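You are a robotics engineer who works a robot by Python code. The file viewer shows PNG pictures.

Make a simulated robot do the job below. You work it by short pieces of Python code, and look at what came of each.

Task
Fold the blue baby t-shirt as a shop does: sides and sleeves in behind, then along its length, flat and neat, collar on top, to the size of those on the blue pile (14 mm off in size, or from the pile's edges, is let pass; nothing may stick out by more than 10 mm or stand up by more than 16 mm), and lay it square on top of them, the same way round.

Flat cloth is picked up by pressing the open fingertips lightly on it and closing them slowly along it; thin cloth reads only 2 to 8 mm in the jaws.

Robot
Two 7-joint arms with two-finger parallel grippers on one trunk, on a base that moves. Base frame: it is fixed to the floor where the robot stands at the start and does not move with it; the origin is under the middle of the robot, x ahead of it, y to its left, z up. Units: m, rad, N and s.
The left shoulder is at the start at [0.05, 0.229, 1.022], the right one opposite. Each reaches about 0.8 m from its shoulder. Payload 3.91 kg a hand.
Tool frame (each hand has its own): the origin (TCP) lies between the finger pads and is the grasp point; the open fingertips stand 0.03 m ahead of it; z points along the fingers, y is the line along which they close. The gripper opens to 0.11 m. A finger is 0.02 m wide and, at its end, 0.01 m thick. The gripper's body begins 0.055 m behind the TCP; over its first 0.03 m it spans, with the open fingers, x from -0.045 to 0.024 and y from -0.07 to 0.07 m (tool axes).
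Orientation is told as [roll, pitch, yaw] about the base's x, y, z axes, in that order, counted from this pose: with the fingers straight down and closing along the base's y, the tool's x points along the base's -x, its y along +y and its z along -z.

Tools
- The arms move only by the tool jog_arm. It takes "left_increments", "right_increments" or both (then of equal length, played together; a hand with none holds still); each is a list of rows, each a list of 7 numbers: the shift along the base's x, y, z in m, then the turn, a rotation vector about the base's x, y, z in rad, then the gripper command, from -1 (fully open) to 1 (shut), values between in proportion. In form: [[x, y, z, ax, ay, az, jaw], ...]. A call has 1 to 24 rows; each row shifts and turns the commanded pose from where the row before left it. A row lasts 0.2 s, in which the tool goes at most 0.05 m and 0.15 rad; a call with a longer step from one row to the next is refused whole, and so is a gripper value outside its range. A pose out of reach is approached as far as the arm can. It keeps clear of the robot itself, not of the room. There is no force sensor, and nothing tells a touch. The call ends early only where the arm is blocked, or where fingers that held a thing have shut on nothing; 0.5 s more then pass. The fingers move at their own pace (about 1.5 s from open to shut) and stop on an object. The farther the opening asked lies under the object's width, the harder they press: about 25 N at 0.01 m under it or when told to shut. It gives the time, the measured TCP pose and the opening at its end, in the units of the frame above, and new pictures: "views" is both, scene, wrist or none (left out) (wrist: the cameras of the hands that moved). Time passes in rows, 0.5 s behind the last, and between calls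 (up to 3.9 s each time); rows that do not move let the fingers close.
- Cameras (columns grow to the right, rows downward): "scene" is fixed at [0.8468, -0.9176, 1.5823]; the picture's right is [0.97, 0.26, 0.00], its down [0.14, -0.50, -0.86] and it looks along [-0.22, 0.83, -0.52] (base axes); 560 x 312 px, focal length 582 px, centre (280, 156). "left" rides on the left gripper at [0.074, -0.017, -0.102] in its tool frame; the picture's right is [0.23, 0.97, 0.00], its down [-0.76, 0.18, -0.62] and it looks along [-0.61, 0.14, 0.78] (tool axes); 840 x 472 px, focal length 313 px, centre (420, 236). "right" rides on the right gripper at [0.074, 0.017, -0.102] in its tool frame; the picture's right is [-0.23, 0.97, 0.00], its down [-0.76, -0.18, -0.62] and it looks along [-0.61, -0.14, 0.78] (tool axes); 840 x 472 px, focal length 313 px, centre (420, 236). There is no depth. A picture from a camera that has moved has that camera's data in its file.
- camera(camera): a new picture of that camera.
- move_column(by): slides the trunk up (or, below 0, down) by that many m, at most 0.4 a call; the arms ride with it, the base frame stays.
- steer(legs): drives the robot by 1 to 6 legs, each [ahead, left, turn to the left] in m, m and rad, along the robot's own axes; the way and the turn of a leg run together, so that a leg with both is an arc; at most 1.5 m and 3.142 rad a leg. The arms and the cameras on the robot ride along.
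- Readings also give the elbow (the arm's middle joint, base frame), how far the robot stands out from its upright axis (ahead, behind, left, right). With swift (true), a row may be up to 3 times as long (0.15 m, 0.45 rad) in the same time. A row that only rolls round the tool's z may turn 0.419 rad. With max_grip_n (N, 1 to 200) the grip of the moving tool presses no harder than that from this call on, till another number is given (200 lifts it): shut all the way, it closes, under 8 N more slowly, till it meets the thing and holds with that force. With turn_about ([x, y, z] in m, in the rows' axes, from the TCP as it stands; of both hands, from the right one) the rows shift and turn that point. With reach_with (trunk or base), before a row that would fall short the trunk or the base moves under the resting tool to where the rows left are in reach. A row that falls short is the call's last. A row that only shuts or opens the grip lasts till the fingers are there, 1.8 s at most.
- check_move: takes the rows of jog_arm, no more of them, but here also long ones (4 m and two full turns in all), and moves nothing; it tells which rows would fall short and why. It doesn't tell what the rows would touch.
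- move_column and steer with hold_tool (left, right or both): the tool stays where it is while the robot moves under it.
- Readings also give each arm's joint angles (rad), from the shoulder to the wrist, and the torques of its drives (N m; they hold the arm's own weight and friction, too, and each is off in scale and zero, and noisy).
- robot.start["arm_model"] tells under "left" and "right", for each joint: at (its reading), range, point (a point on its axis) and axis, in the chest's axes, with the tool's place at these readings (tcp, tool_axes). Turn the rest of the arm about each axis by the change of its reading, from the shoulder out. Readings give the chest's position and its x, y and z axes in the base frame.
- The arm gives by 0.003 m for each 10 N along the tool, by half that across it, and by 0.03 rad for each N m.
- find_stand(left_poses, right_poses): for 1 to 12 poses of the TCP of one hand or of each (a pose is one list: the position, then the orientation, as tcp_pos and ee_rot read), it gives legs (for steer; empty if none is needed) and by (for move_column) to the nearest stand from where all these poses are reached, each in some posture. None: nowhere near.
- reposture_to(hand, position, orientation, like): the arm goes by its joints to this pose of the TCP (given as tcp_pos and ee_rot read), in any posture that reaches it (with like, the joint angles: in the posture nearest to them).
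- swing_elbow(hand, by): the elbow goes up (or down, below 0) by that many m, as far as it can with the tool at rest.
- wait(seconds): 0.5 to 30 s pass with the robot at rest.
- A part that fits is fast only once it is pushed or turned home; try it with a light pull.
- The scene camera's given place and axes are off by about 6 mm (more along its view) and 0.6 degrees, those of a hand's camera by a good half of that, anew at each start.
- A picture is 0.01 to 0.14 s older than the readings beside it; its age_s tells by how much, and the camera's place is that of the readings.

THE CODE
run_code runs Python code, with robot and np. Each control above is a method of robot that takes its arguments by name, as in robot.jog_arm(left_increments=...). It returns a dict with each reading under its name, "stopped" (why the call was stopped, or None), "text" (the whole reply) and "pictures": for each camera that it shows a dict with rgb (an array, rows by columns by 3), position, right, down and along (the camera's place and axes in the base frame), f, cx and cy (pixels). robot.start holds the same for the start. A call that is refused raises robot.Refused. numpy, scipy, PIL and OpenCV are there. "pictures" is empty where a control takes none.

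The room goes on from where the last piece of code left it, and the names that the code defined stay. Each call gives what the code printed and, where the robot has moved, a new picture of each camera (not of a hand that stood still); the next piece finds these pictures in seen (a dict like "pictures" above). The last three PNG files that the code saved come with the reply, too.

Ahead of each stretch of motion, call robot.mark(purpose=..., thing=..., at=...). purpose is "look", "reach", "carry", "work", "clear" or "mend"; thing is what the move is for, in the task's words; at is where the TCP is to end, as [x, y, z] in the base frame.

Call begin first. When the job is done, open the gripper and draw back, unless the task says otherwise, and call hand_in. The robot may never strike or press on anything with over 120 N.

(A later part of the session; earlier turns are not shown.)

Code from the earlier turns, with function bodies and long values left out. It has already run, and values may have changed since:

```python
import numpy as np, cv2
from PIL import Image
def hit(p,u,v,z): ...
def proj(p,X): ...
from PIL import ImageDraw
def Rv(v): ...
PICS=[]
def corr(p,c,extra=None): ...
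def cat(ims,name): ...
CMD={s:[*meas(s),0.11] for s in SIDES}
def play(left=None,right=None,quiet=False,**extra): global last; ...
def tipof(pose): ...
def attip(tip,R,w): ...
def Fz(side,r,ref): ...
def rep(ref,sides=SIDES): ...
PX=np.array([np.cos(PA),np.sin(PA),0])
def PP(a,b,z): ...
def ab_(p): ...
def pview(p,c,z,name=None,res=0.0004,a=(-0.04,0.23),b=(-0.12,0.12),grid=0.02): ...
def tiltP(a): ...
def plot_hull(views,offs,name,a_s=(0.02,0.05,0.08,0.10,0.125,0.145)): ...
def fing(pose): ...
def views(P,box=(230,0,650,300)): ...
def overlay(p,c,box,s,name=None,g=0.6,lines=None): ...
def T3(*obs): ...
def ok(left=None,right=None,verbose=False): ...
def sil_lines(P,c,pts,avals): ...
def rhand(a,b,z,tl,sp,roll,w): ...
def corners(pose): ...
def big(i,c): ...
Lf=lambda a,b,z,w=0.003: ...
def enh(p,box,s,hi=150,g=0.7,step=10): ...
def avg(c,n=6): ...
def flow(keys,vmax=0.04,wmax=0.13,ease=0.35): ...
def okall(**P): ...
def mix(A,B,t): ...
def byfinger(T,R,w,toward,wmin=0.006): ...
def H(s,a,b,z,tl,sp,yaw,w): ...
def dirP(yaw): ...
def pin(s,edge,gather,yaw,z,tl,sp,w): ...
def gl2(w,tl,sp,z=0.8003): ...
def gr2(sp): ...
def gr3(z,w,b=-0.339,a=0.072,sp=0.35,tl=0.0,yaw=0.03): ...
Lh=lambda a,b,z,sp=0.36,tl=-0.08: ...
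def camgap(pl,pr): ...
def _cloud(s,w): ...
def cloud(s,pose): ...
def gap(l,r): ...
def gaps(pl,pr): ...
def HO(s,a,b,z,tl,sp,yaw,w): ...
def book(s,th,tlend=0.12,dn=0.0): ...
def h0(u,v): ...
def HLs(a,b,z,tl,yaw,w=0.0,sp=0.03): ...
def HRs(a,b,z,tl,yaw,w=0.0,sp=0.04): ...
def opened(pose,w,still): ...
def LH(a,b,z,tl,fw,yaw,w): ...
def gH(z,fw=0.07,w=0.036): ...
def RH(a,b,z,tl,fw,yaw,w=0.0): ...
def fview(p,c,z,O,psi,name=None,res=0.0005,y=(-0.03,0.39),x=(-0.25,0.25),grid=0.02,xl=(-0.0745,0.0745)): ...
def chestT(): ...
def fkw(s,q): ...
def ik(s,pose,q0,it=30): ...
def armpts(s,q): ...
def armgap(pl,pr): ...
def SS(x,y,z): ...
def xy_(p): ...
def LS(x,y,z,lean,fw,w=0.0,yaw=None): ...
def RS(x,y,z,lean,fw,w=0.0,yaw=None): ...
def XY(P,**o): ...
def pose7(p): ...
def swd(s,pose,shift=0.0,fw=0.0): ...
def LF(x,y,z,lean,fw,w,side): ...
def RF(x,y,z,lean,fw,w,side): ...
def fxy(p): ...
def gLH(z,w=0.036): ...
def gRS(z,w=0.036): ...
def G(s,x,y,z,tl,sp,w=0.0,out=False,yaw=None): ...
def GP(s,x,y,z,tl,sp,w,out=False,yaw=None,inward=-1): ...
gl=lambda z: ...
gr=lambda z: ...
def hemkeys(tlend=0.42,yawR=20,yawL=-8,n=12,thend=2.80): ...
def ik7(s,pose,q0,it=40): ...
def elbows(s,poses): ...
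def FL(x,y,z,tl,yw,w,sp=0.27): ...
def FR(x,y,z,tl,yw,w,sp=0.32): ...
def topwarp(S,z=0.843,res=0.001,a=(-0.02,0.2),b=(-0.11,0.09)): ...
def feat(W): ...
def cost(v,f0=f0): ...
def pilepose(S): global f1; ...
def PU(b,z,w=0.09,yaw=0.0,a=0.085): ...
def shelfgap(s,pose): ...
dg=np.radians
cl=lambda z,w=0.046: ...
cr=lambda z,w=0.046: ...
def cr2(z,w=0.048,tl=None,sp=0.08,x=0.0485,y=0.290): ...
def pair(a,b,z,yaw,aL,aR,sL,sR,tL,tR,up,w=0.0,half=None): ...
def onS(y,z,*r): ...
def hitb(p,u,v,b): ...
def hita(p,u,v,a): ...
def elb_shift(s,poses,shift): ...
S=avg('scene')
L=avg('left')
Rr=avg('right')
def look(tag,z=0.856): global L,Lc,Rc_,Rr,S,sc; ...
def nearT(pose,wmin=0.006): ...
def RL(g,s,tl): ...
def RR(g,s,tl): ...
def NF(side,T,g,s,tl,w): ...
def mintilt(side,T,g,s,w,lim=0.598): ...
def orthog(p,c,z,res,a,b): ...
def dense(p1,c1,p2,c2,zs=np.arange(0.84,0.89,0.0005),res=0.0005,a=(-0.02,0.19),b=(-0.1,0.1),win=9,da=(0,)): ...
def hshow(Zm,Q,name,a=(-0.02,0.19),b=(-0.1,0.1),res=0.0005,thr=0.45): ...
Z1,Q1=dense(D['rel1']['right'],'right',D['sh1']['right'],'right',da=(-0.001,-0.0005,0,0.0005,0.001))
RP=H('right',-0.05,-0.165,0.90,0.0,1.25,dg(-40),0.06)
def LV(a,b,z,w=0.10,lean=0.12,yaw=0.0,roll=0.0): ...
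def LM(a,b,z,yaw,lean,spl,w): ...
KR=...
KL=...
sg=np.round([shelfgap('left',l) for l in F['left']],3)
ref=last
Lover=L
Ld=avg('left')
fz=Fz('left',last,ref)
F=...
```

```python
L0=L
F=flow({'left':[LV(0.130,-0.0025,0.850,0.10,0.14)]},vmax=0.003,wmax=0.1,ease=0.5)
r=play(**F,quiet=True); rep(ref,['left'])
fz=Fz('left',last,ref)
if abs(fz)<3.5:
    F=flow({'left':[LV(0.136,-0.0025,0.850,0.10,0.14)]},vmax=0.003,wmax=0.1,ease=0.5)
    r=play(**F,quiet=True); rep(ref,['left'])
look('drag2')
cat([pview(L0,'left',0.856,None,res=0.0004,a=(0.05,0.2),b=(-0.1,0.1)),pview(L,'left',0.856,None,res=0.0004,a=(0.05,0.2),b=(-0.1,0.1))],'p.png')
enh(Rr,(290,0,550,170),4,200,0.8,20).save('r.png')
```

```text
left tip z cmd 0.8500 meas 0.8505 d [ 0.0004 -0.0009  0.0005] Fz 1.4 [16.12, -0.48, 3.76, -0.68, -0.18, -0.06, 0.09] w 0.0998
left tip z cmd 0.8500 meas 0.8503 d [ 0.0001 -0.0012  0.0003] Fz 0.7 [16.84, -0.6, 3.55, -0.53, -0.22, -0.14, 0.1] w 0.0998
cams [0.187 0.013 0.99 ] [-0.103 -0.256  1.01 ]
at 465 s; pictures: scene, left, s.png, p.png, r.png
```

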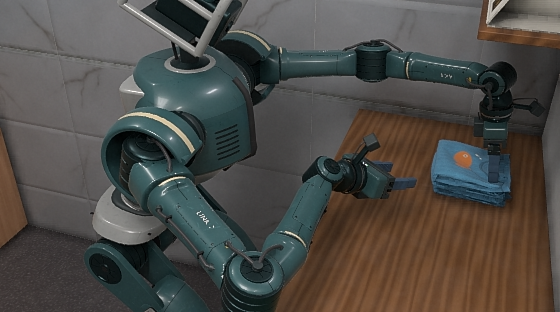

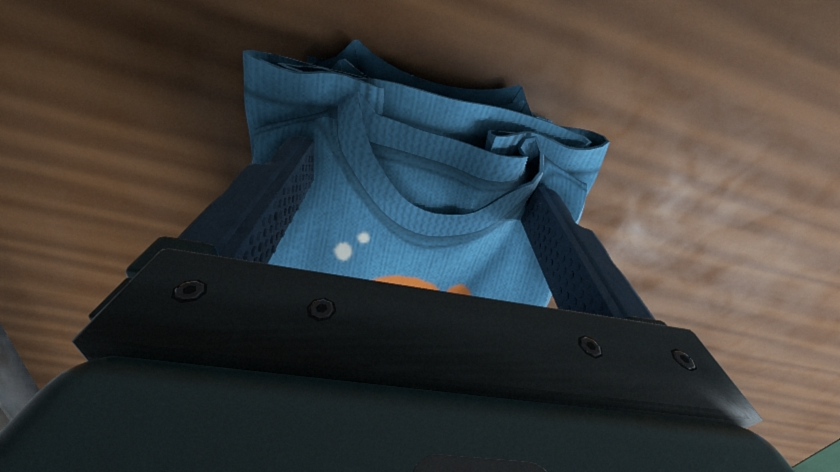

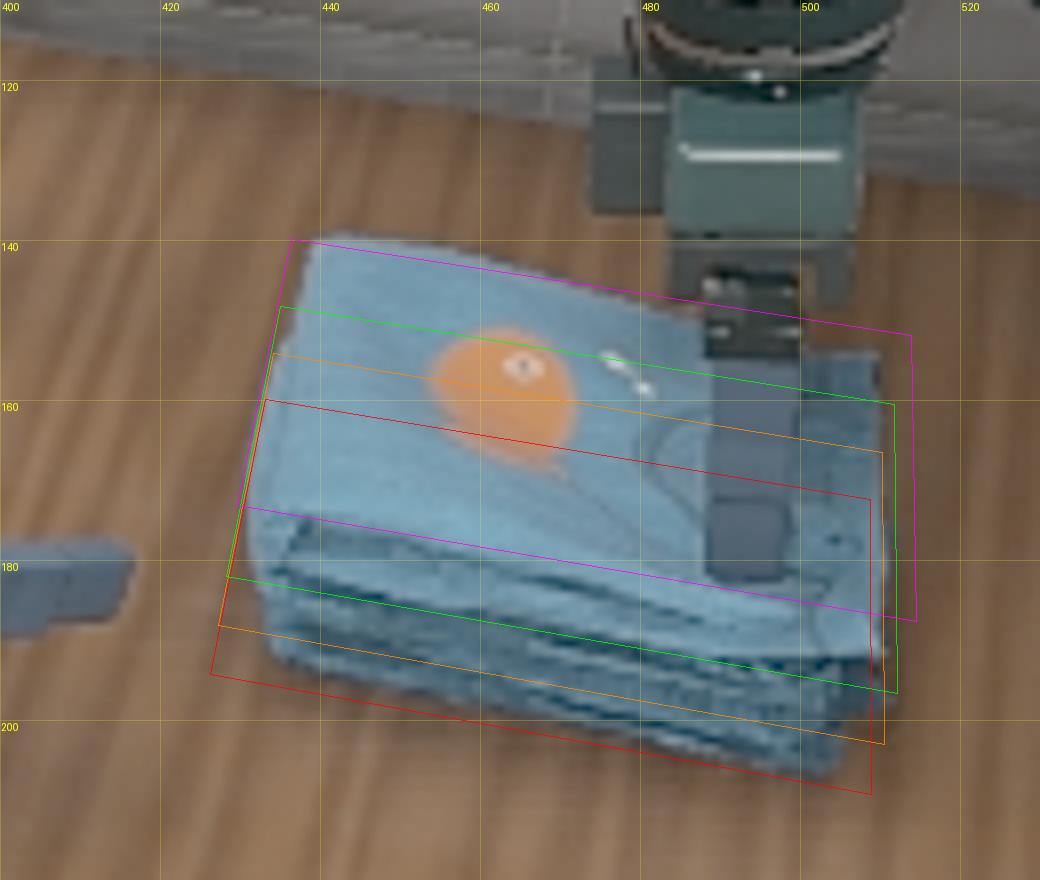

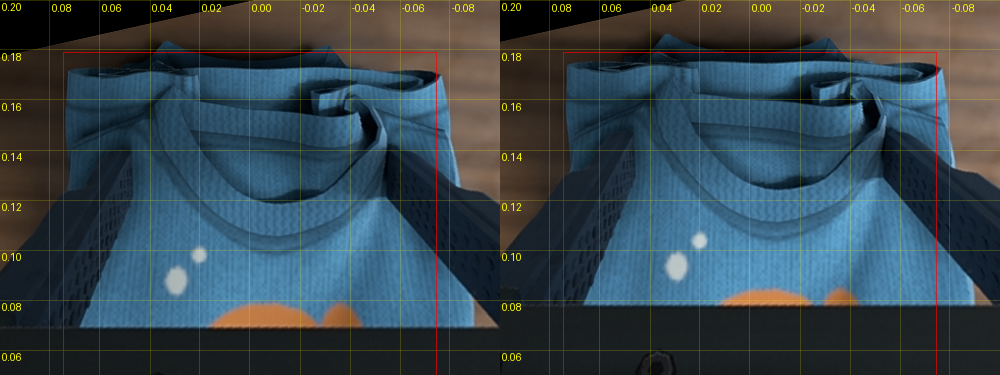

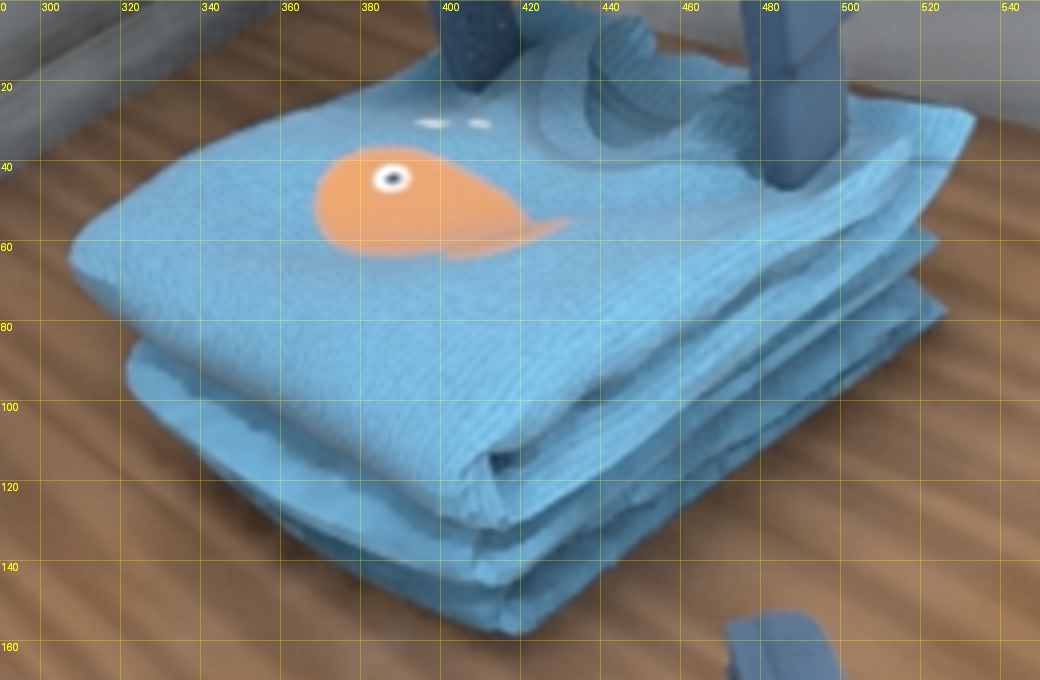

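```python
TR={'pile near R':((416,152),0.81),'pile near L':((327,95),0.825),'pile far R':((522,78),0.81),'hem R':((529,31),0.853),'eye':((388,44),0.866),'fold R':((411,120),0.856),'fold L':((312,65),0.858)}
RB=Rr
def track(p,base=None):
    base=RB if base is None else base
    g0=base['rgb'].astype(np.float32);g1=p['rgb'].astype(np.float32)
    q=corr(base,'right');out={}
    from scipy.optimize import minimize
    for k,((u,v),z) in TR.items():
        h=9;U,V=np.meshgrid(np.arange(u-h,u+h+1,dtype=np.float32),np.arange(v-h,v+h+1,dtype=np.float32))
        t=cv2.remap(g0,U,V,cv2.INTER_LINEAR);t=t/t.mean()
        best=(1e9,0,0)
        for du in np.arange(-14,20,0.5):
            for dv in np.arange(-10,10,0.5):
                w=cv2.remap(g1,U+np.float32(du),V+np.float32(dv),cv2.INTER_LINEAR);e=((w/w.mean()-t)**2).mean()
                if e<best[0]:best=(e,du,dv)
        b0=best
        for du in b0[1]+np.arange(-.5,.5,0.1):
            for dv in b0[2]+np.arange(-.5,.5,0.1):
                w=cv2.remap(g1,U+np.float32(du),V+np.float32(dv),cv2.INTER_LINEAR);e=((w/w.mean()-t)**2).mean()
                if e<best[0]:best=(e,du,dv)
        X0=hit(q,u,v,z);j=(proj(q,X0+PX*0.001)-proj(q,X0));d=np.array(best[1:])
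        out[k]=(round(float(j@d/(j@j)),1),round(float(d[0]),1),round(float(d[1]),1))
    return out
for t in ('over_sh','drag1'): print(t,track(dict(PICS)[t]['right']))
L0=L
F=flow({'left':[LV(0.1365,-0.0025,0.8512,0.10,0.14),LV(0.141,-0.0025,0.8512,0.10,0.14)]},vmax=0.002,wmax=0.1,ease=0.3)
r=play(**F,quiet=True); rep(ref,['left'])
look('drag3');print(track(Rr))
cat([pview(L0,'left',0.856,None,res=0.0004,a=(0.05,0.2),b=(-0.1,0.1)),pview(L,'left',0.856,None,res=0.0004,a=(0.05,0.2),b=(-0.1,0.1))],'p.png')
```

```text
over_sh {'pile near R': (-1.9, -1.8, 0.8), 'pile near L': (-3.4, -2.3, 1.8), 'pile far R': (-1.6, -1.2, 0.6), 'hem R': (-1.8, -2.4, -0.5), 'eye': (-6.9, -5.4, 3.5), 'fold R': (-4.1, -3.9, 2.6), 'fold L': (-5.9, -2.8, 5.7)}
drag1 {'pile near R': (-2.0, -1.9, 0.8), 'pile near L': (-3.2, -2.3, 1.5), 'pile far R': (-1.8, -1.3, 0.7), 'hem R': (-2.1, -1.8, 0.6), 'eye': (-5.0, -4.2, 2.1), 'fold R': (-3.4, -3.3, 2.2), 'fold L': (-4.7, -2.4, 4.2)}
left tip z cmd 0.8512 meas 0.8512 d [ 0.0003 -0.0011 -0.    ] Fz 0.5 [17.08, -0.28, 3.45, -0.47, -0.2, -0.11, 0.09] w 0.0998
cams [0.192 0.013 0.992] [-0.103 -0.256  1.01 ]
{'pile near R': (2.3, 1.6, -1.6), 'pile near L': (3.3, 2.3, -1.6), 'pile far R': (1.7, 1.2, -0.7), 'hem R': (3.3, 2.4, -1.5), 'eye': (3.2, 2.4, -1.8), 'fold R': (3.0, 2.6, -2.2), 'fold L': (3.1, 2.3, -1.7)}
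at 467 s; pictures: scene, left, s.png, p.png
```

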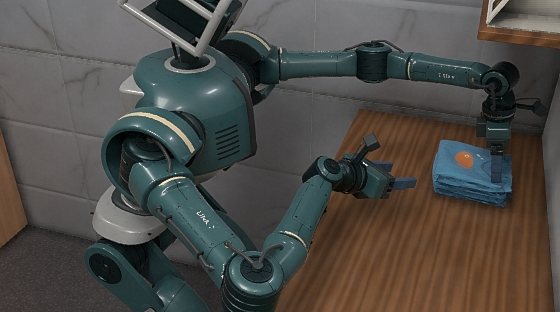

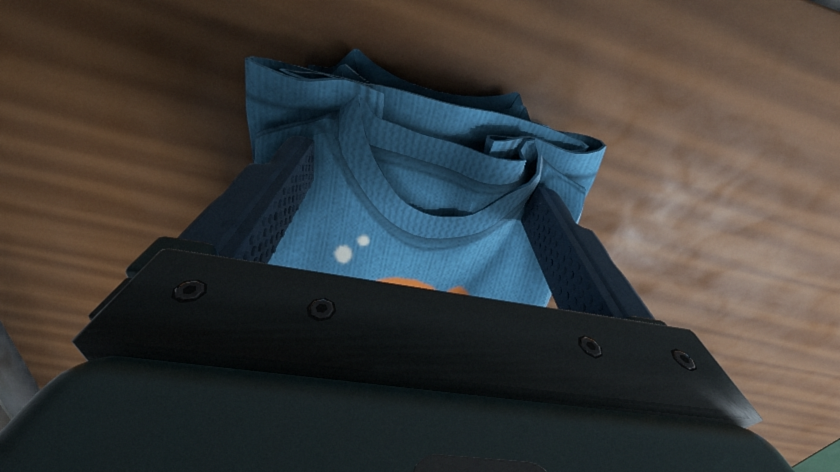

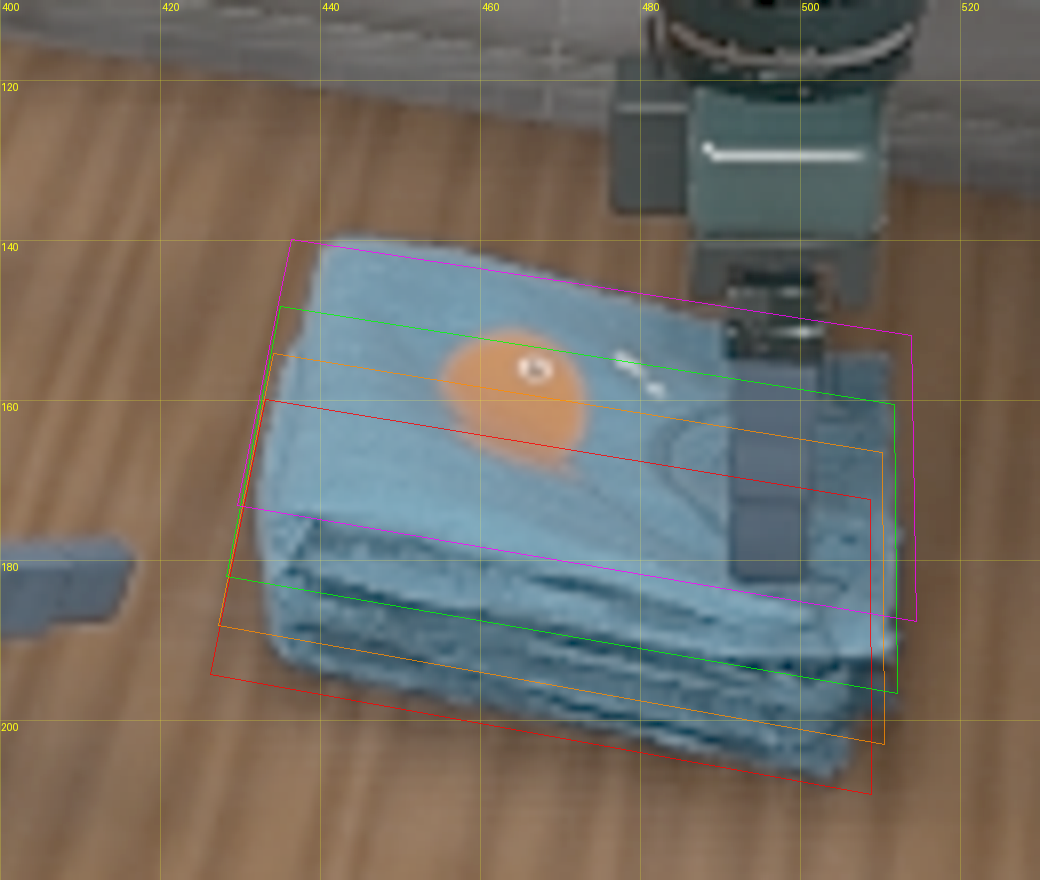

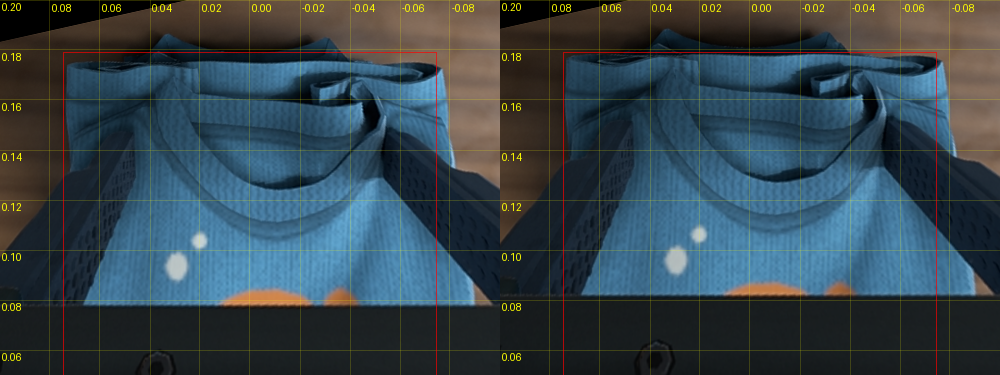

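```python
def LA(a,b,z,w,tl=0.1,sp=0.0,yaw=0.0): return LM(a,b,z,yaw,tl,sp,w)
def LN(a,b,z,w,tl=0.1,sp=0.0,yaw=0.0): return byfinger(PP(a,b,z),LA(0,0,0,w,tl,sp,yaw)[1],w,-PX)
Pu=LV(0.141,-0.0025,0.876,0.09,0.14)
F=flow({'left':[Pu]},vmax=0.012,wmax=0.1,ease=0.5)
r=play(**F,quiet=True); La=avg('left'); Ra=avg('right'); print(track(Ra))
KL=[LM(0.147,-0.003,0.879,dg(-45),0.15,0.0,0.05),LN(0.141,-0.003,0.874,0.02,0.14)]
F=flow({'left':KL},vmax=0.02,wmax=0.14,ease=0.4)
sg=np.round([shelfgap('left',l) for l in F['left']],3);print(sg.min(),np.round([min(f[2] for f in fing(p)) for p in F['left']],3),np.round([swd('left',r) for r in F['left']],3))
print(max(np.array([ab_(x) for x in cloud('left',p)[::5]])[:,0].max() for p in F['left']))
robot.mark(purpose='mend',thing='back neck band of the folded t-shirt, to draw the top half forward',at=[float(x) for x in LN(0.141,-0.003,0.846,0.02,0.14)[0]])
if okall(**F) and sg.min()>0.018:
    r=play(**F); look('neck0')
    Z1,Q1=dense(La,'left',L,'left',a=(0.0,0.21),da=(-0.001,0,0.001),win=6);hshow(Z1,Q1,'h1.png',a=(0.0,0.21))
    enh(L,(200,0,600,290),3,150,0.8,20).save('l.png')
```

```text
{'pile near R': (2.3, 1.6, -1.6), 'pile near L': (3.0, 2.3, -1.2), 'pile far R': (1.9, 1.3, -0.8), 'hem R': (3.5, 2.0, -2.3), 'eye': (1.0, 0.7, -0.7), 'fold R': (2.2, 1.9, -1.7), 'fold L': (1.5, 1.8, 0.3)}
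0.029 [0.876 0.876 0.876 0.876 0.876 0.876 0.876 0.876 0.875 0.875 0.875 0.874 0.874] [0.582 0.582 0.583 0.584 0.584 0.585 0.587 0.588 0.59  0.592 0.594 0.595 0.596]
0.21869679935808958
t 470.7 stopped None base [0.3658, 0.0837, -0.064] chest [0.3631, 0.0853, 1.0218] out [0.72, 0.3, 0.36, 0.45]
left [1.0445, 0.2727, 0.9058] [0.142, 0.004, -1.628] w 0.0199 elb [0.7331, 0.3571, 1.046]
   q [1.635, 0.272, -1.368, 0.571, -1.766, 1.607, 1.861] tau [17.06, -0.37, 2.35, 0.28, -0.21, 0.02, 0.12]
right [0.8137, 0.1035, 0.9088] [0.038, 1.251, -2.281] w 0.0609 elb [0.644, -0.3251, 0.9559]
   q [1.312, 0.62, -1.497, 2.175, -2.812, 0.75, 1.103] tau [8.19, -0.09, 9.32, 1.83, -0.37, -0.23, 0.02]
left meas-cmd [ 0.0003 -0.0011  0.    ] [ 0.004 -0.002  0.   ]
cams [0.119 0.065 1.004] [-0.102 -0.256  1.01 ]
Traceback (most recent call last):
  File "code258", line 13, in <module>
    Z1,Q1=dense(La,'left',L,'left',a=(0.0,0.21),da=(-0.001,0,0.001),win=6);hshow(Z1,Q1,'h1.png',a=(0.0,0.21))
                                                                           ~~~~~^^^^^^^^^^^^^^^^^^^^^^^^^^^^^
  File "code251", line 30, in hshow
    if Q[i,j]>=thr: d.text((j*2-8,i*2-5),'%.0f'%((Zm[i,j]-0.8435)*1000),fill=(255,255,255))
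       ~^^^^^
IndexError: index 420 is out of bounds for axis 0 with size 420
at 471 s; pictures: scene, left, s.png, p.png
```

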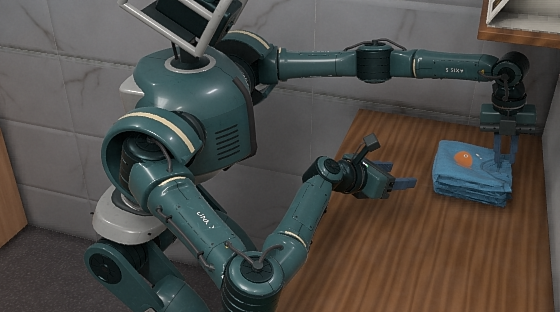

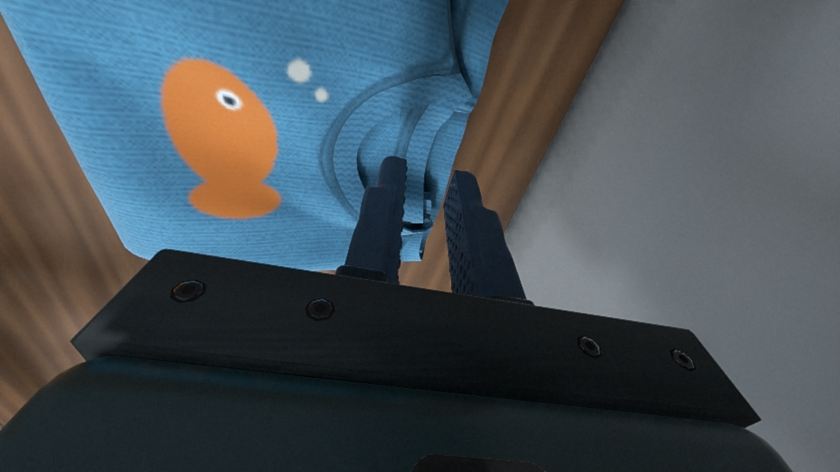

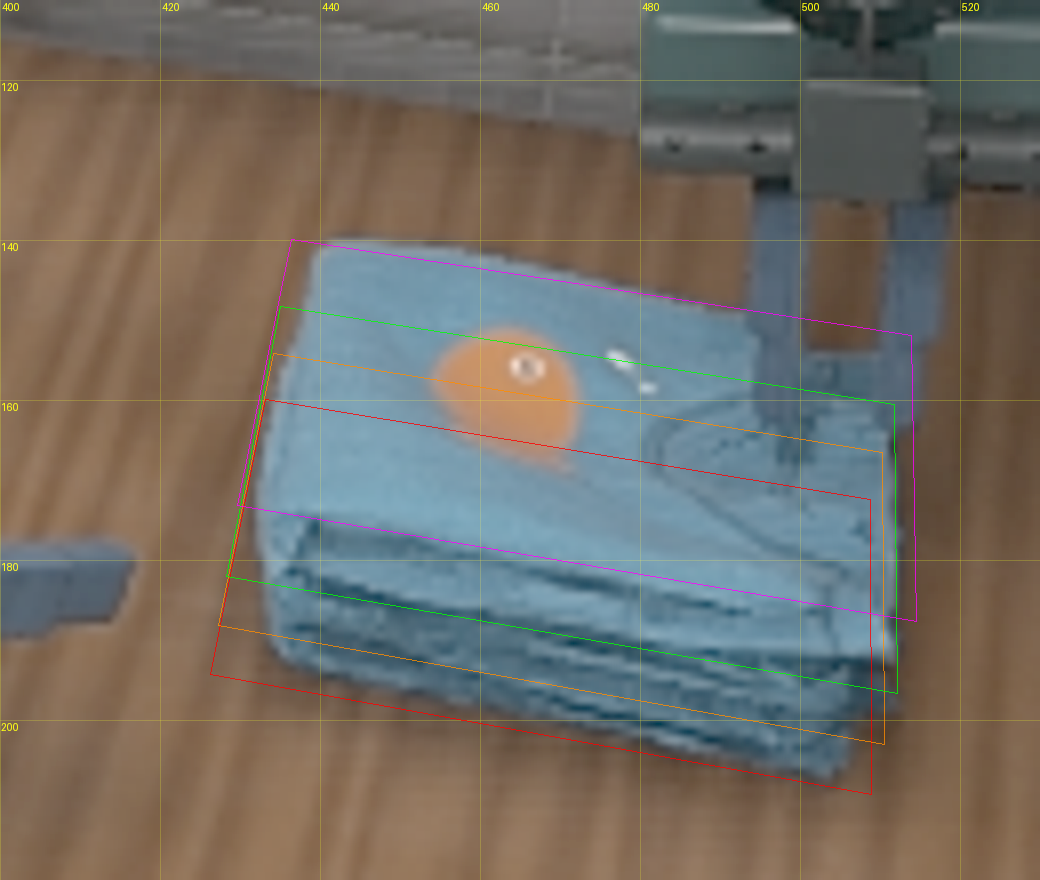

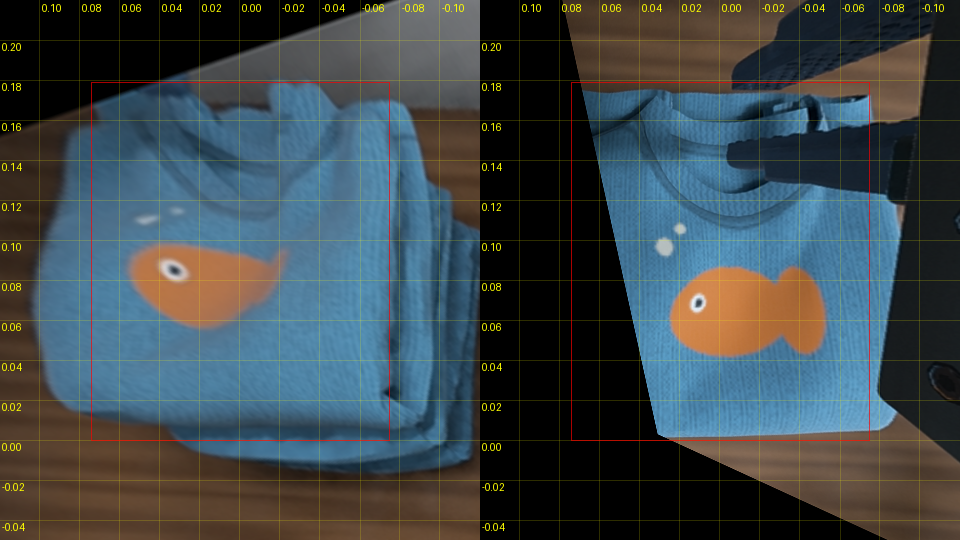

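```python
def hshow(Zm,Q,name,a=(-0.02,0.19),b=(-0.1,0.1),res=0.0005,thr=0.45,step=0.01,s=2):
    v=np.clip((Zm-0.845)/0.04,0,1);im=cv2.applyColorMap((v*255).astype(np.uint8),cv2.COLORMAP_TURBO)[...,::-1].copy();im[Q<thr]=0
    im=Image.fromarray(im).resize((im.shape[1]*s,im.shape[0]*s),Image.NEAREST);d=ImageDraw.Draw(im)
    for x in np.arange(np.ceil(a[0]/step+0.5)*step,a[1]-step/2,step):
        for y in np.arange(np.ceil(b[0]/step+0.5)*step,b[1]-step/2,step):
            i=int((a[1]-x)/res);j=int((b[1]-y)/res)
            if Q[i,j]>=thr: d.text((j*s-6,i*s-5),'%.0f'%((Zm[i,j]-0.8435)*1000),fill=(255,255,255))
            d.text((j*s-8,0),'%.0f'%(y*1000),fill=(255,255,0))
        d.text((0,int((a[1]-x)/res)*s-5),'%.3f'%x,fill=(255,255,0))
    im.save(name)
hshow(Z1,Q1,'h1.png',a=(0.0,0.21))
cat([pview(La,'left',0.853,None,res=0.00025,a=(0.09,0.2),b=(-0.08,0.07)),pview(L,'left',0.853,None,res=0.00025,a=(0.09,0.2),b=(-0.08,0.07))],'p.png')
enh(L,(320,40,520,280),5,150,0.8,10).save('l.png')
```

```text
at 471 s; pictures: h1.png, p.png, l.png
```

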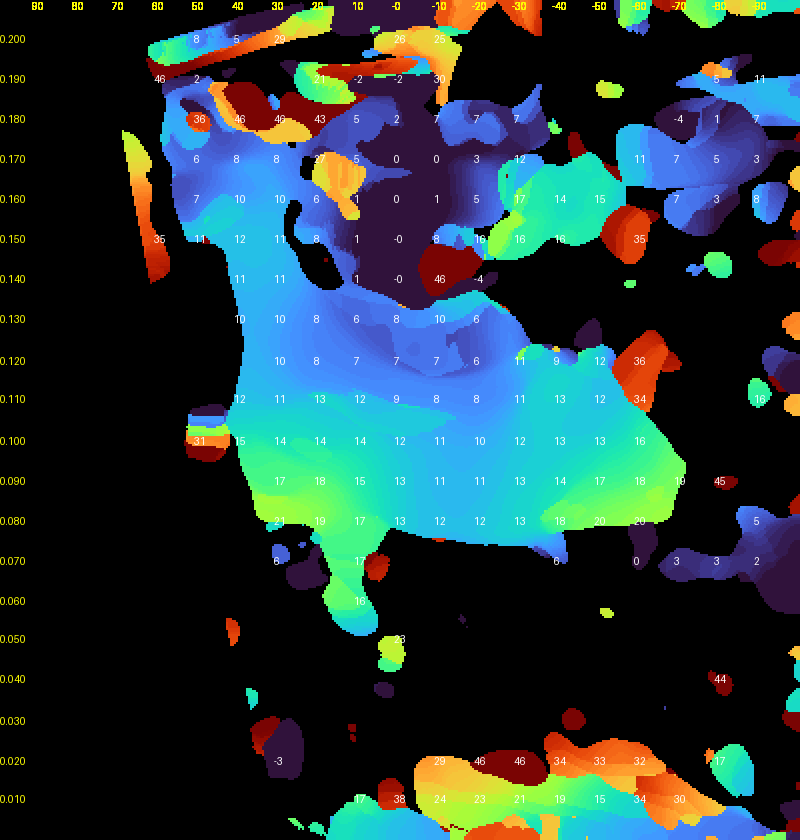

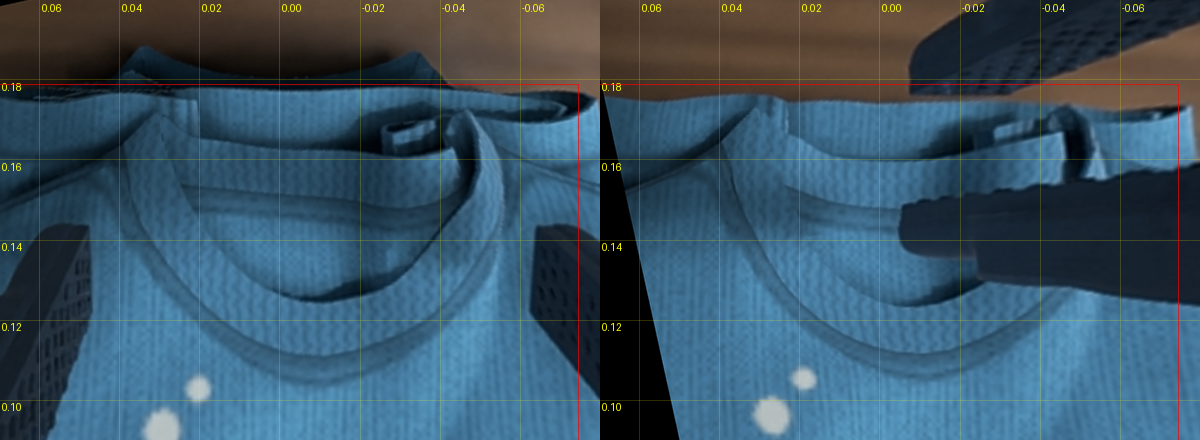

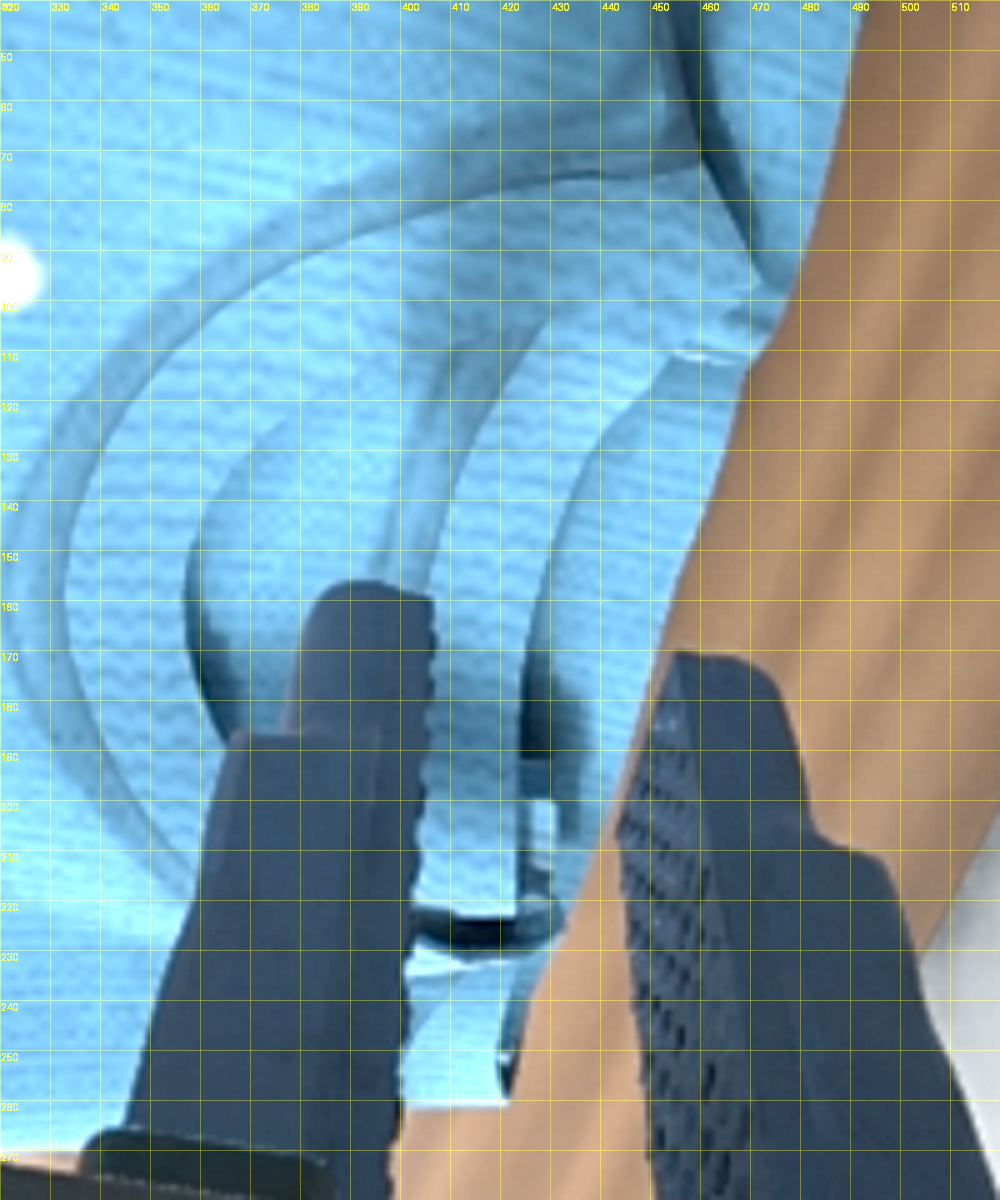

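```python
ref=last
P=LN(0.139,-0.011,0.8447,0.025,0.10)
print(fing(P),swd('left',P))
F=flow({'left':[LN(0.1395,-0.010,0.858,0.025,0.115),P]},vmax=0.008,wmax=0.1,ease=0.9)
if okall(**F):
    r=play(**F,quiet=True); rep(ref,['left']); look('neck1'); print(track(Rr))
    enh(L,(320,40,520,280),5,150,0.8,10).save('l.png'); enh(Rr,(380,0,550,80),7,200,0.8,10).save('r.png')
```

```text
[array([ 0.139 , -0.011 ,  0.8447]), array([ 0.1738, -0.011 ,  0.8482])] 0.6029445252482097
left tip z cmd 0.8464 meas 0.8460 d [ 0.0002 -0.0007 -0.0004] Fz 1.1 [16.68, -0.61, 1.79, -0.08, -0.06, 0.09, 0.08] w 0.0255
cams [0.125 0.058 0.975] [-0.103 -0.256  1.01 ]
{'pile near R': (2.3, 1.9, -1.3), 'pile near L': (3.1, 2.7, -0.7), 'pile far R': (1.7, 1.4, -0.4), 'hem R': (3.1, 2.4, -1.3), 'eye': (1.3, 1.3, -0.3), 'fold R': (2.4, 2.4, -1.5), 'fold L': (2.0, 2.3, 0.1)}
at 472 s; pictures: scene, left, p.png, l.png, r.png
```

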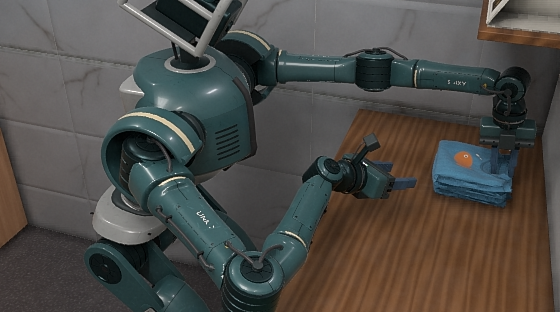

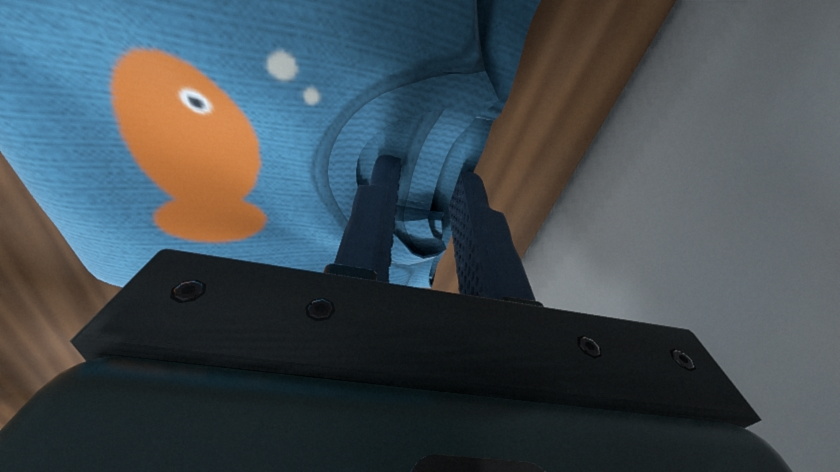

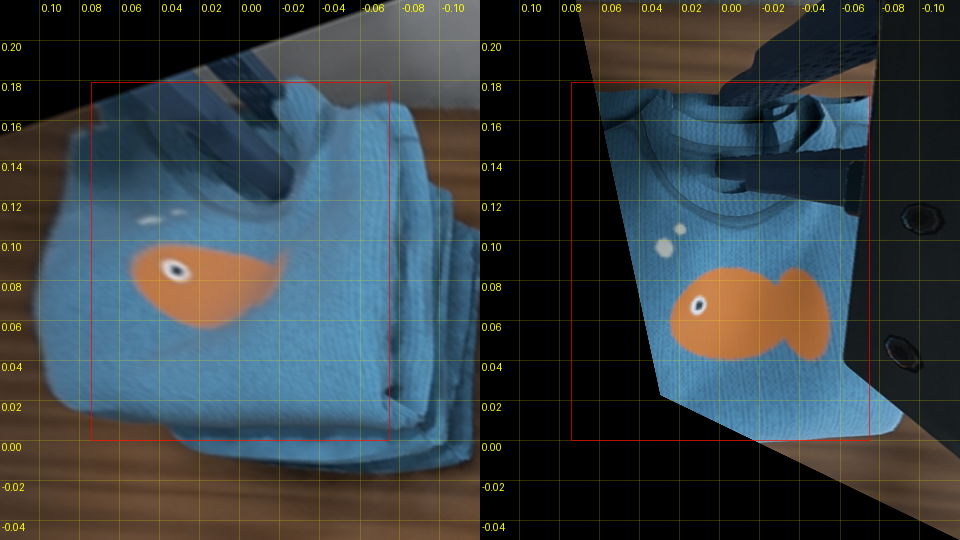

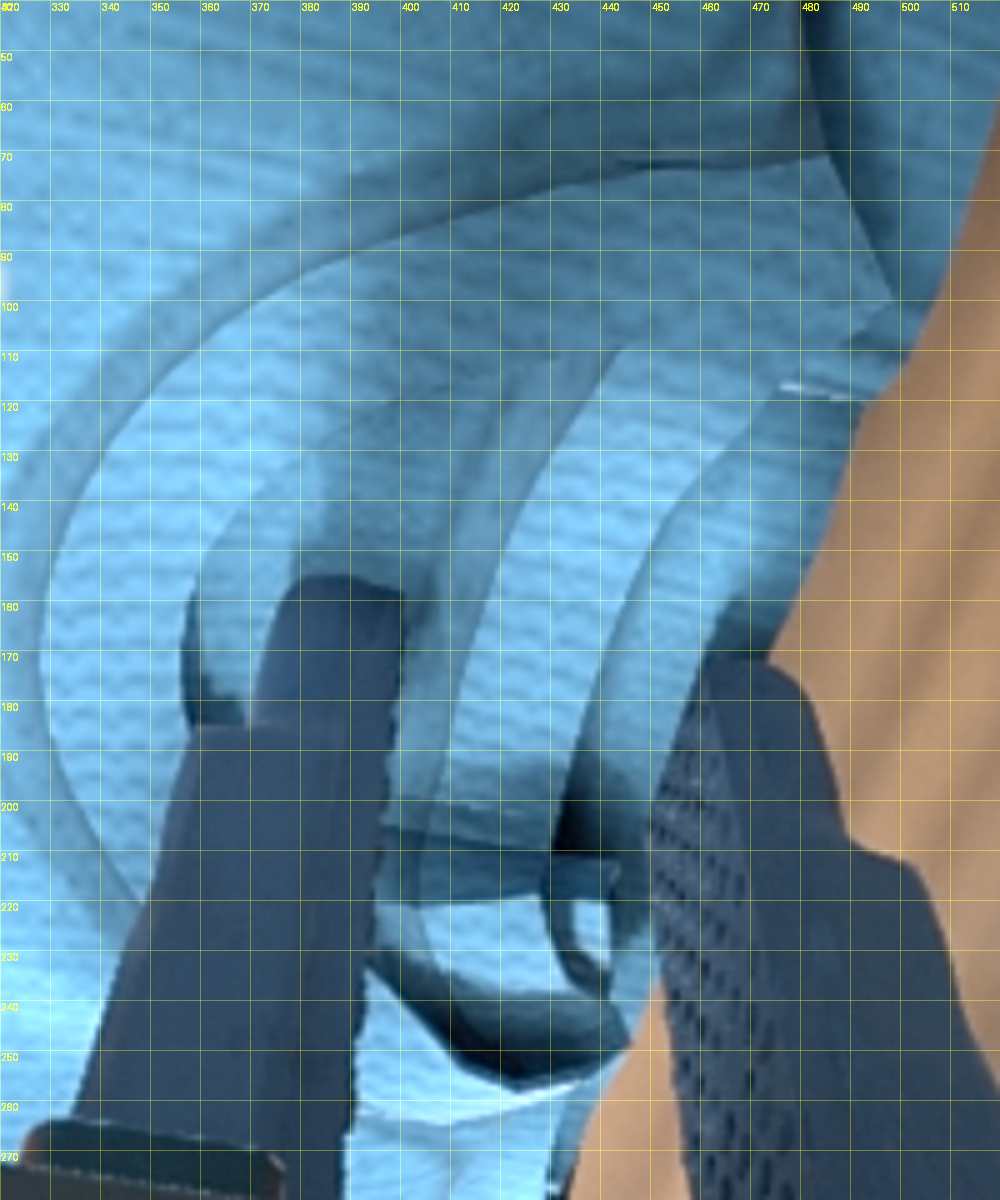

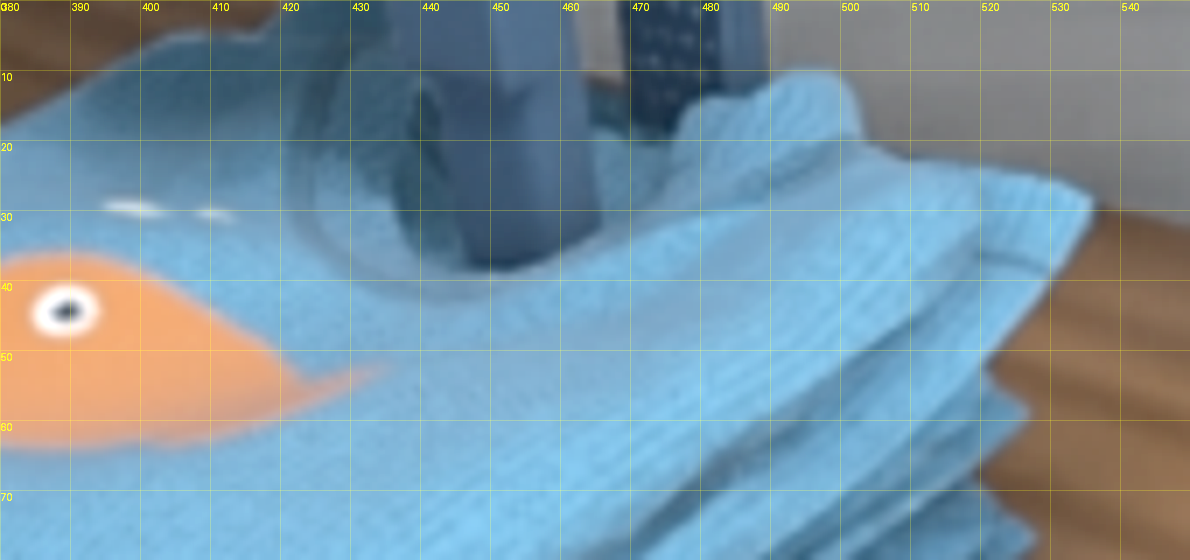

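```python
F={'left':[LN(0.139,-0.011,0.8447,w,0.10) for w in (0.0215,0.018,0.0145,0.0145)]}
F['left']=F['left'][:3]
r=play(**F,quiet=True); rep(ref,['left']); look('neck2'); print(track(Rr))
enh(L,(320,40,520,280),5,150,0.8,10).save('l.png'); enh(Rr,(380,0,550,80),7,200,0.8,10).save('r.png')
```

```text
left tip z cmd 0.8459 meas 0.8459 d [ 0.0005 -0.0006  0.    ] Fz 0.7 [16.72, 0.12, 2.37, -0.12, -0.07, 0.28, 0.14] w 0.0143
cams [0.121 0.058 0.975] [-0.102 -0.256  1.01 ]
{'pile near R': (2.2, 1.7, -1.4), 'pile near L': (3.3, 2.9, -0.7), 'pile far R': (1.9, 1.6, -0.5), 'hem R': (3.6, 2.5, -1.8), 'eye': (1.2, 0.8, -0.8), 'fold R': (2.3, 2.1, -1.6), 'fold L': (1.7, 2.0, 0.2)}
at 473 s; pictures: scene, left, p.png, l.png, r.png
```

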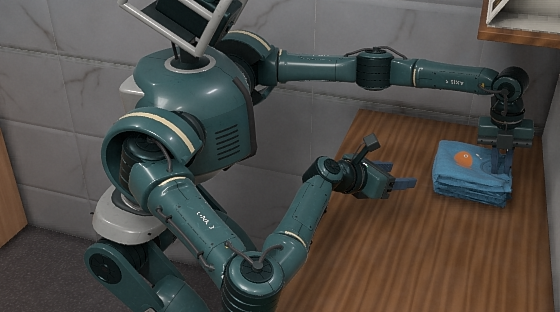

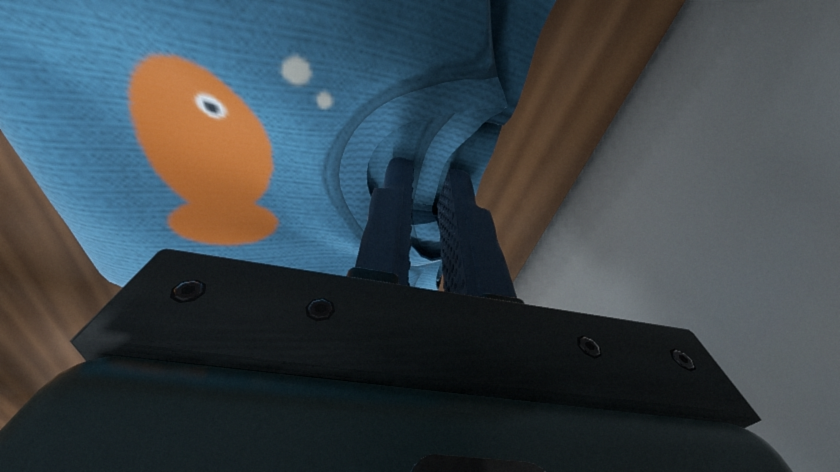

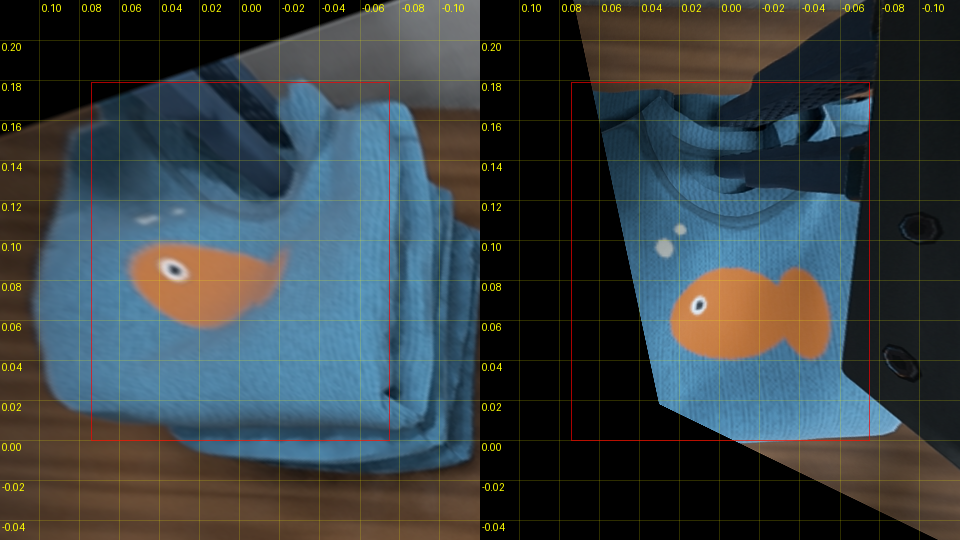

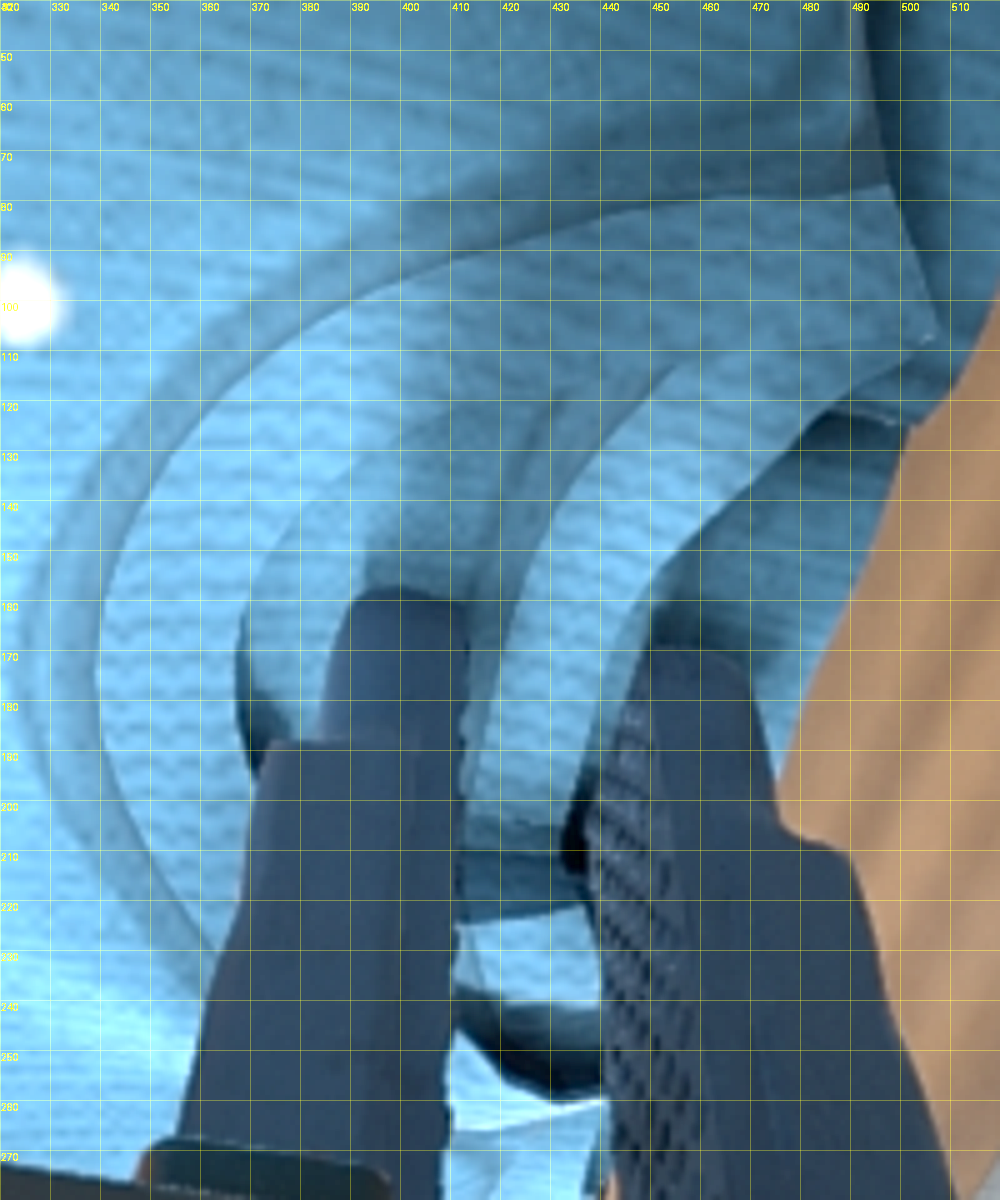

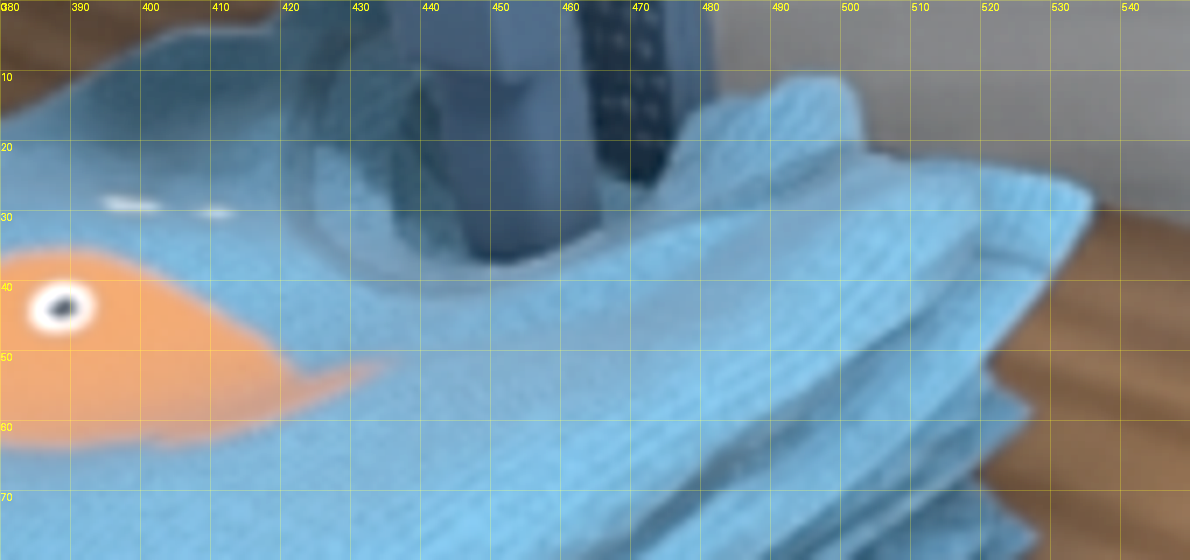

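```python
F={'left':[LN(0.139,-0.011,0.8447,w,0.10) for w in (0.0105,0.0065)]+[byfinger(PP(0.139,-0.011,0.8449),LA(0,0,0,0,0.10)[1],0.0,-PX,wmin=0.003)]*3}
r=play(**F,quiet=True); print('w',last['left_width'])
T=ab_(tipof(CMD['left']));print(T.round(4))
F=flow({'left':[LA(T[0]+0.002,T[1],T[2]+0.006,0,0.11),LA(T[0]+0.006,T[1],T[2]+0.011,0,0.135)]},vmax=0.004,wmax=0.05,ease=0.5)
if okall(**F):
    r=play(**F,quiet=True)
rep(ref,['left']); look('neck3'); print(track(Rr))
enh(L,(320,40,520,280),5,150,0.8,10).save('l.png'); enh(Rr,(290,0,550,170),4,200,0.8,20).save('r.png')
```

```text
w 0.0018
[ 0.1455 -0.011   0.8455]
left tip z cmd 0.8565 meas 0.8562 d [ 0.0001 -0.001  -0.0004] Fz -0.4 [16.99, 0.36, 2.94, 0.27, -0.08, 0.05, 0.12] w 0.0018
cams [0.116 0.057 0.984] [-0.102 -0.256  1.01 ]
{'pile near R': (2.2, 1.7, -1.3), 'pile near L': (3.3, 2.9, -0.8), 'pile far R': (1.9, 1.6, -0.5), 'hem R': (3.4, 2.8, -1.2), 'eye': (1.1, 0.6, -1.0), 'fold R': (2.3, 2.1, -1.7), 'fold L': (1.5, 2.1, 0.7)}
at 475 s; pictures: scene, left, p.png, l.png, r.png
```

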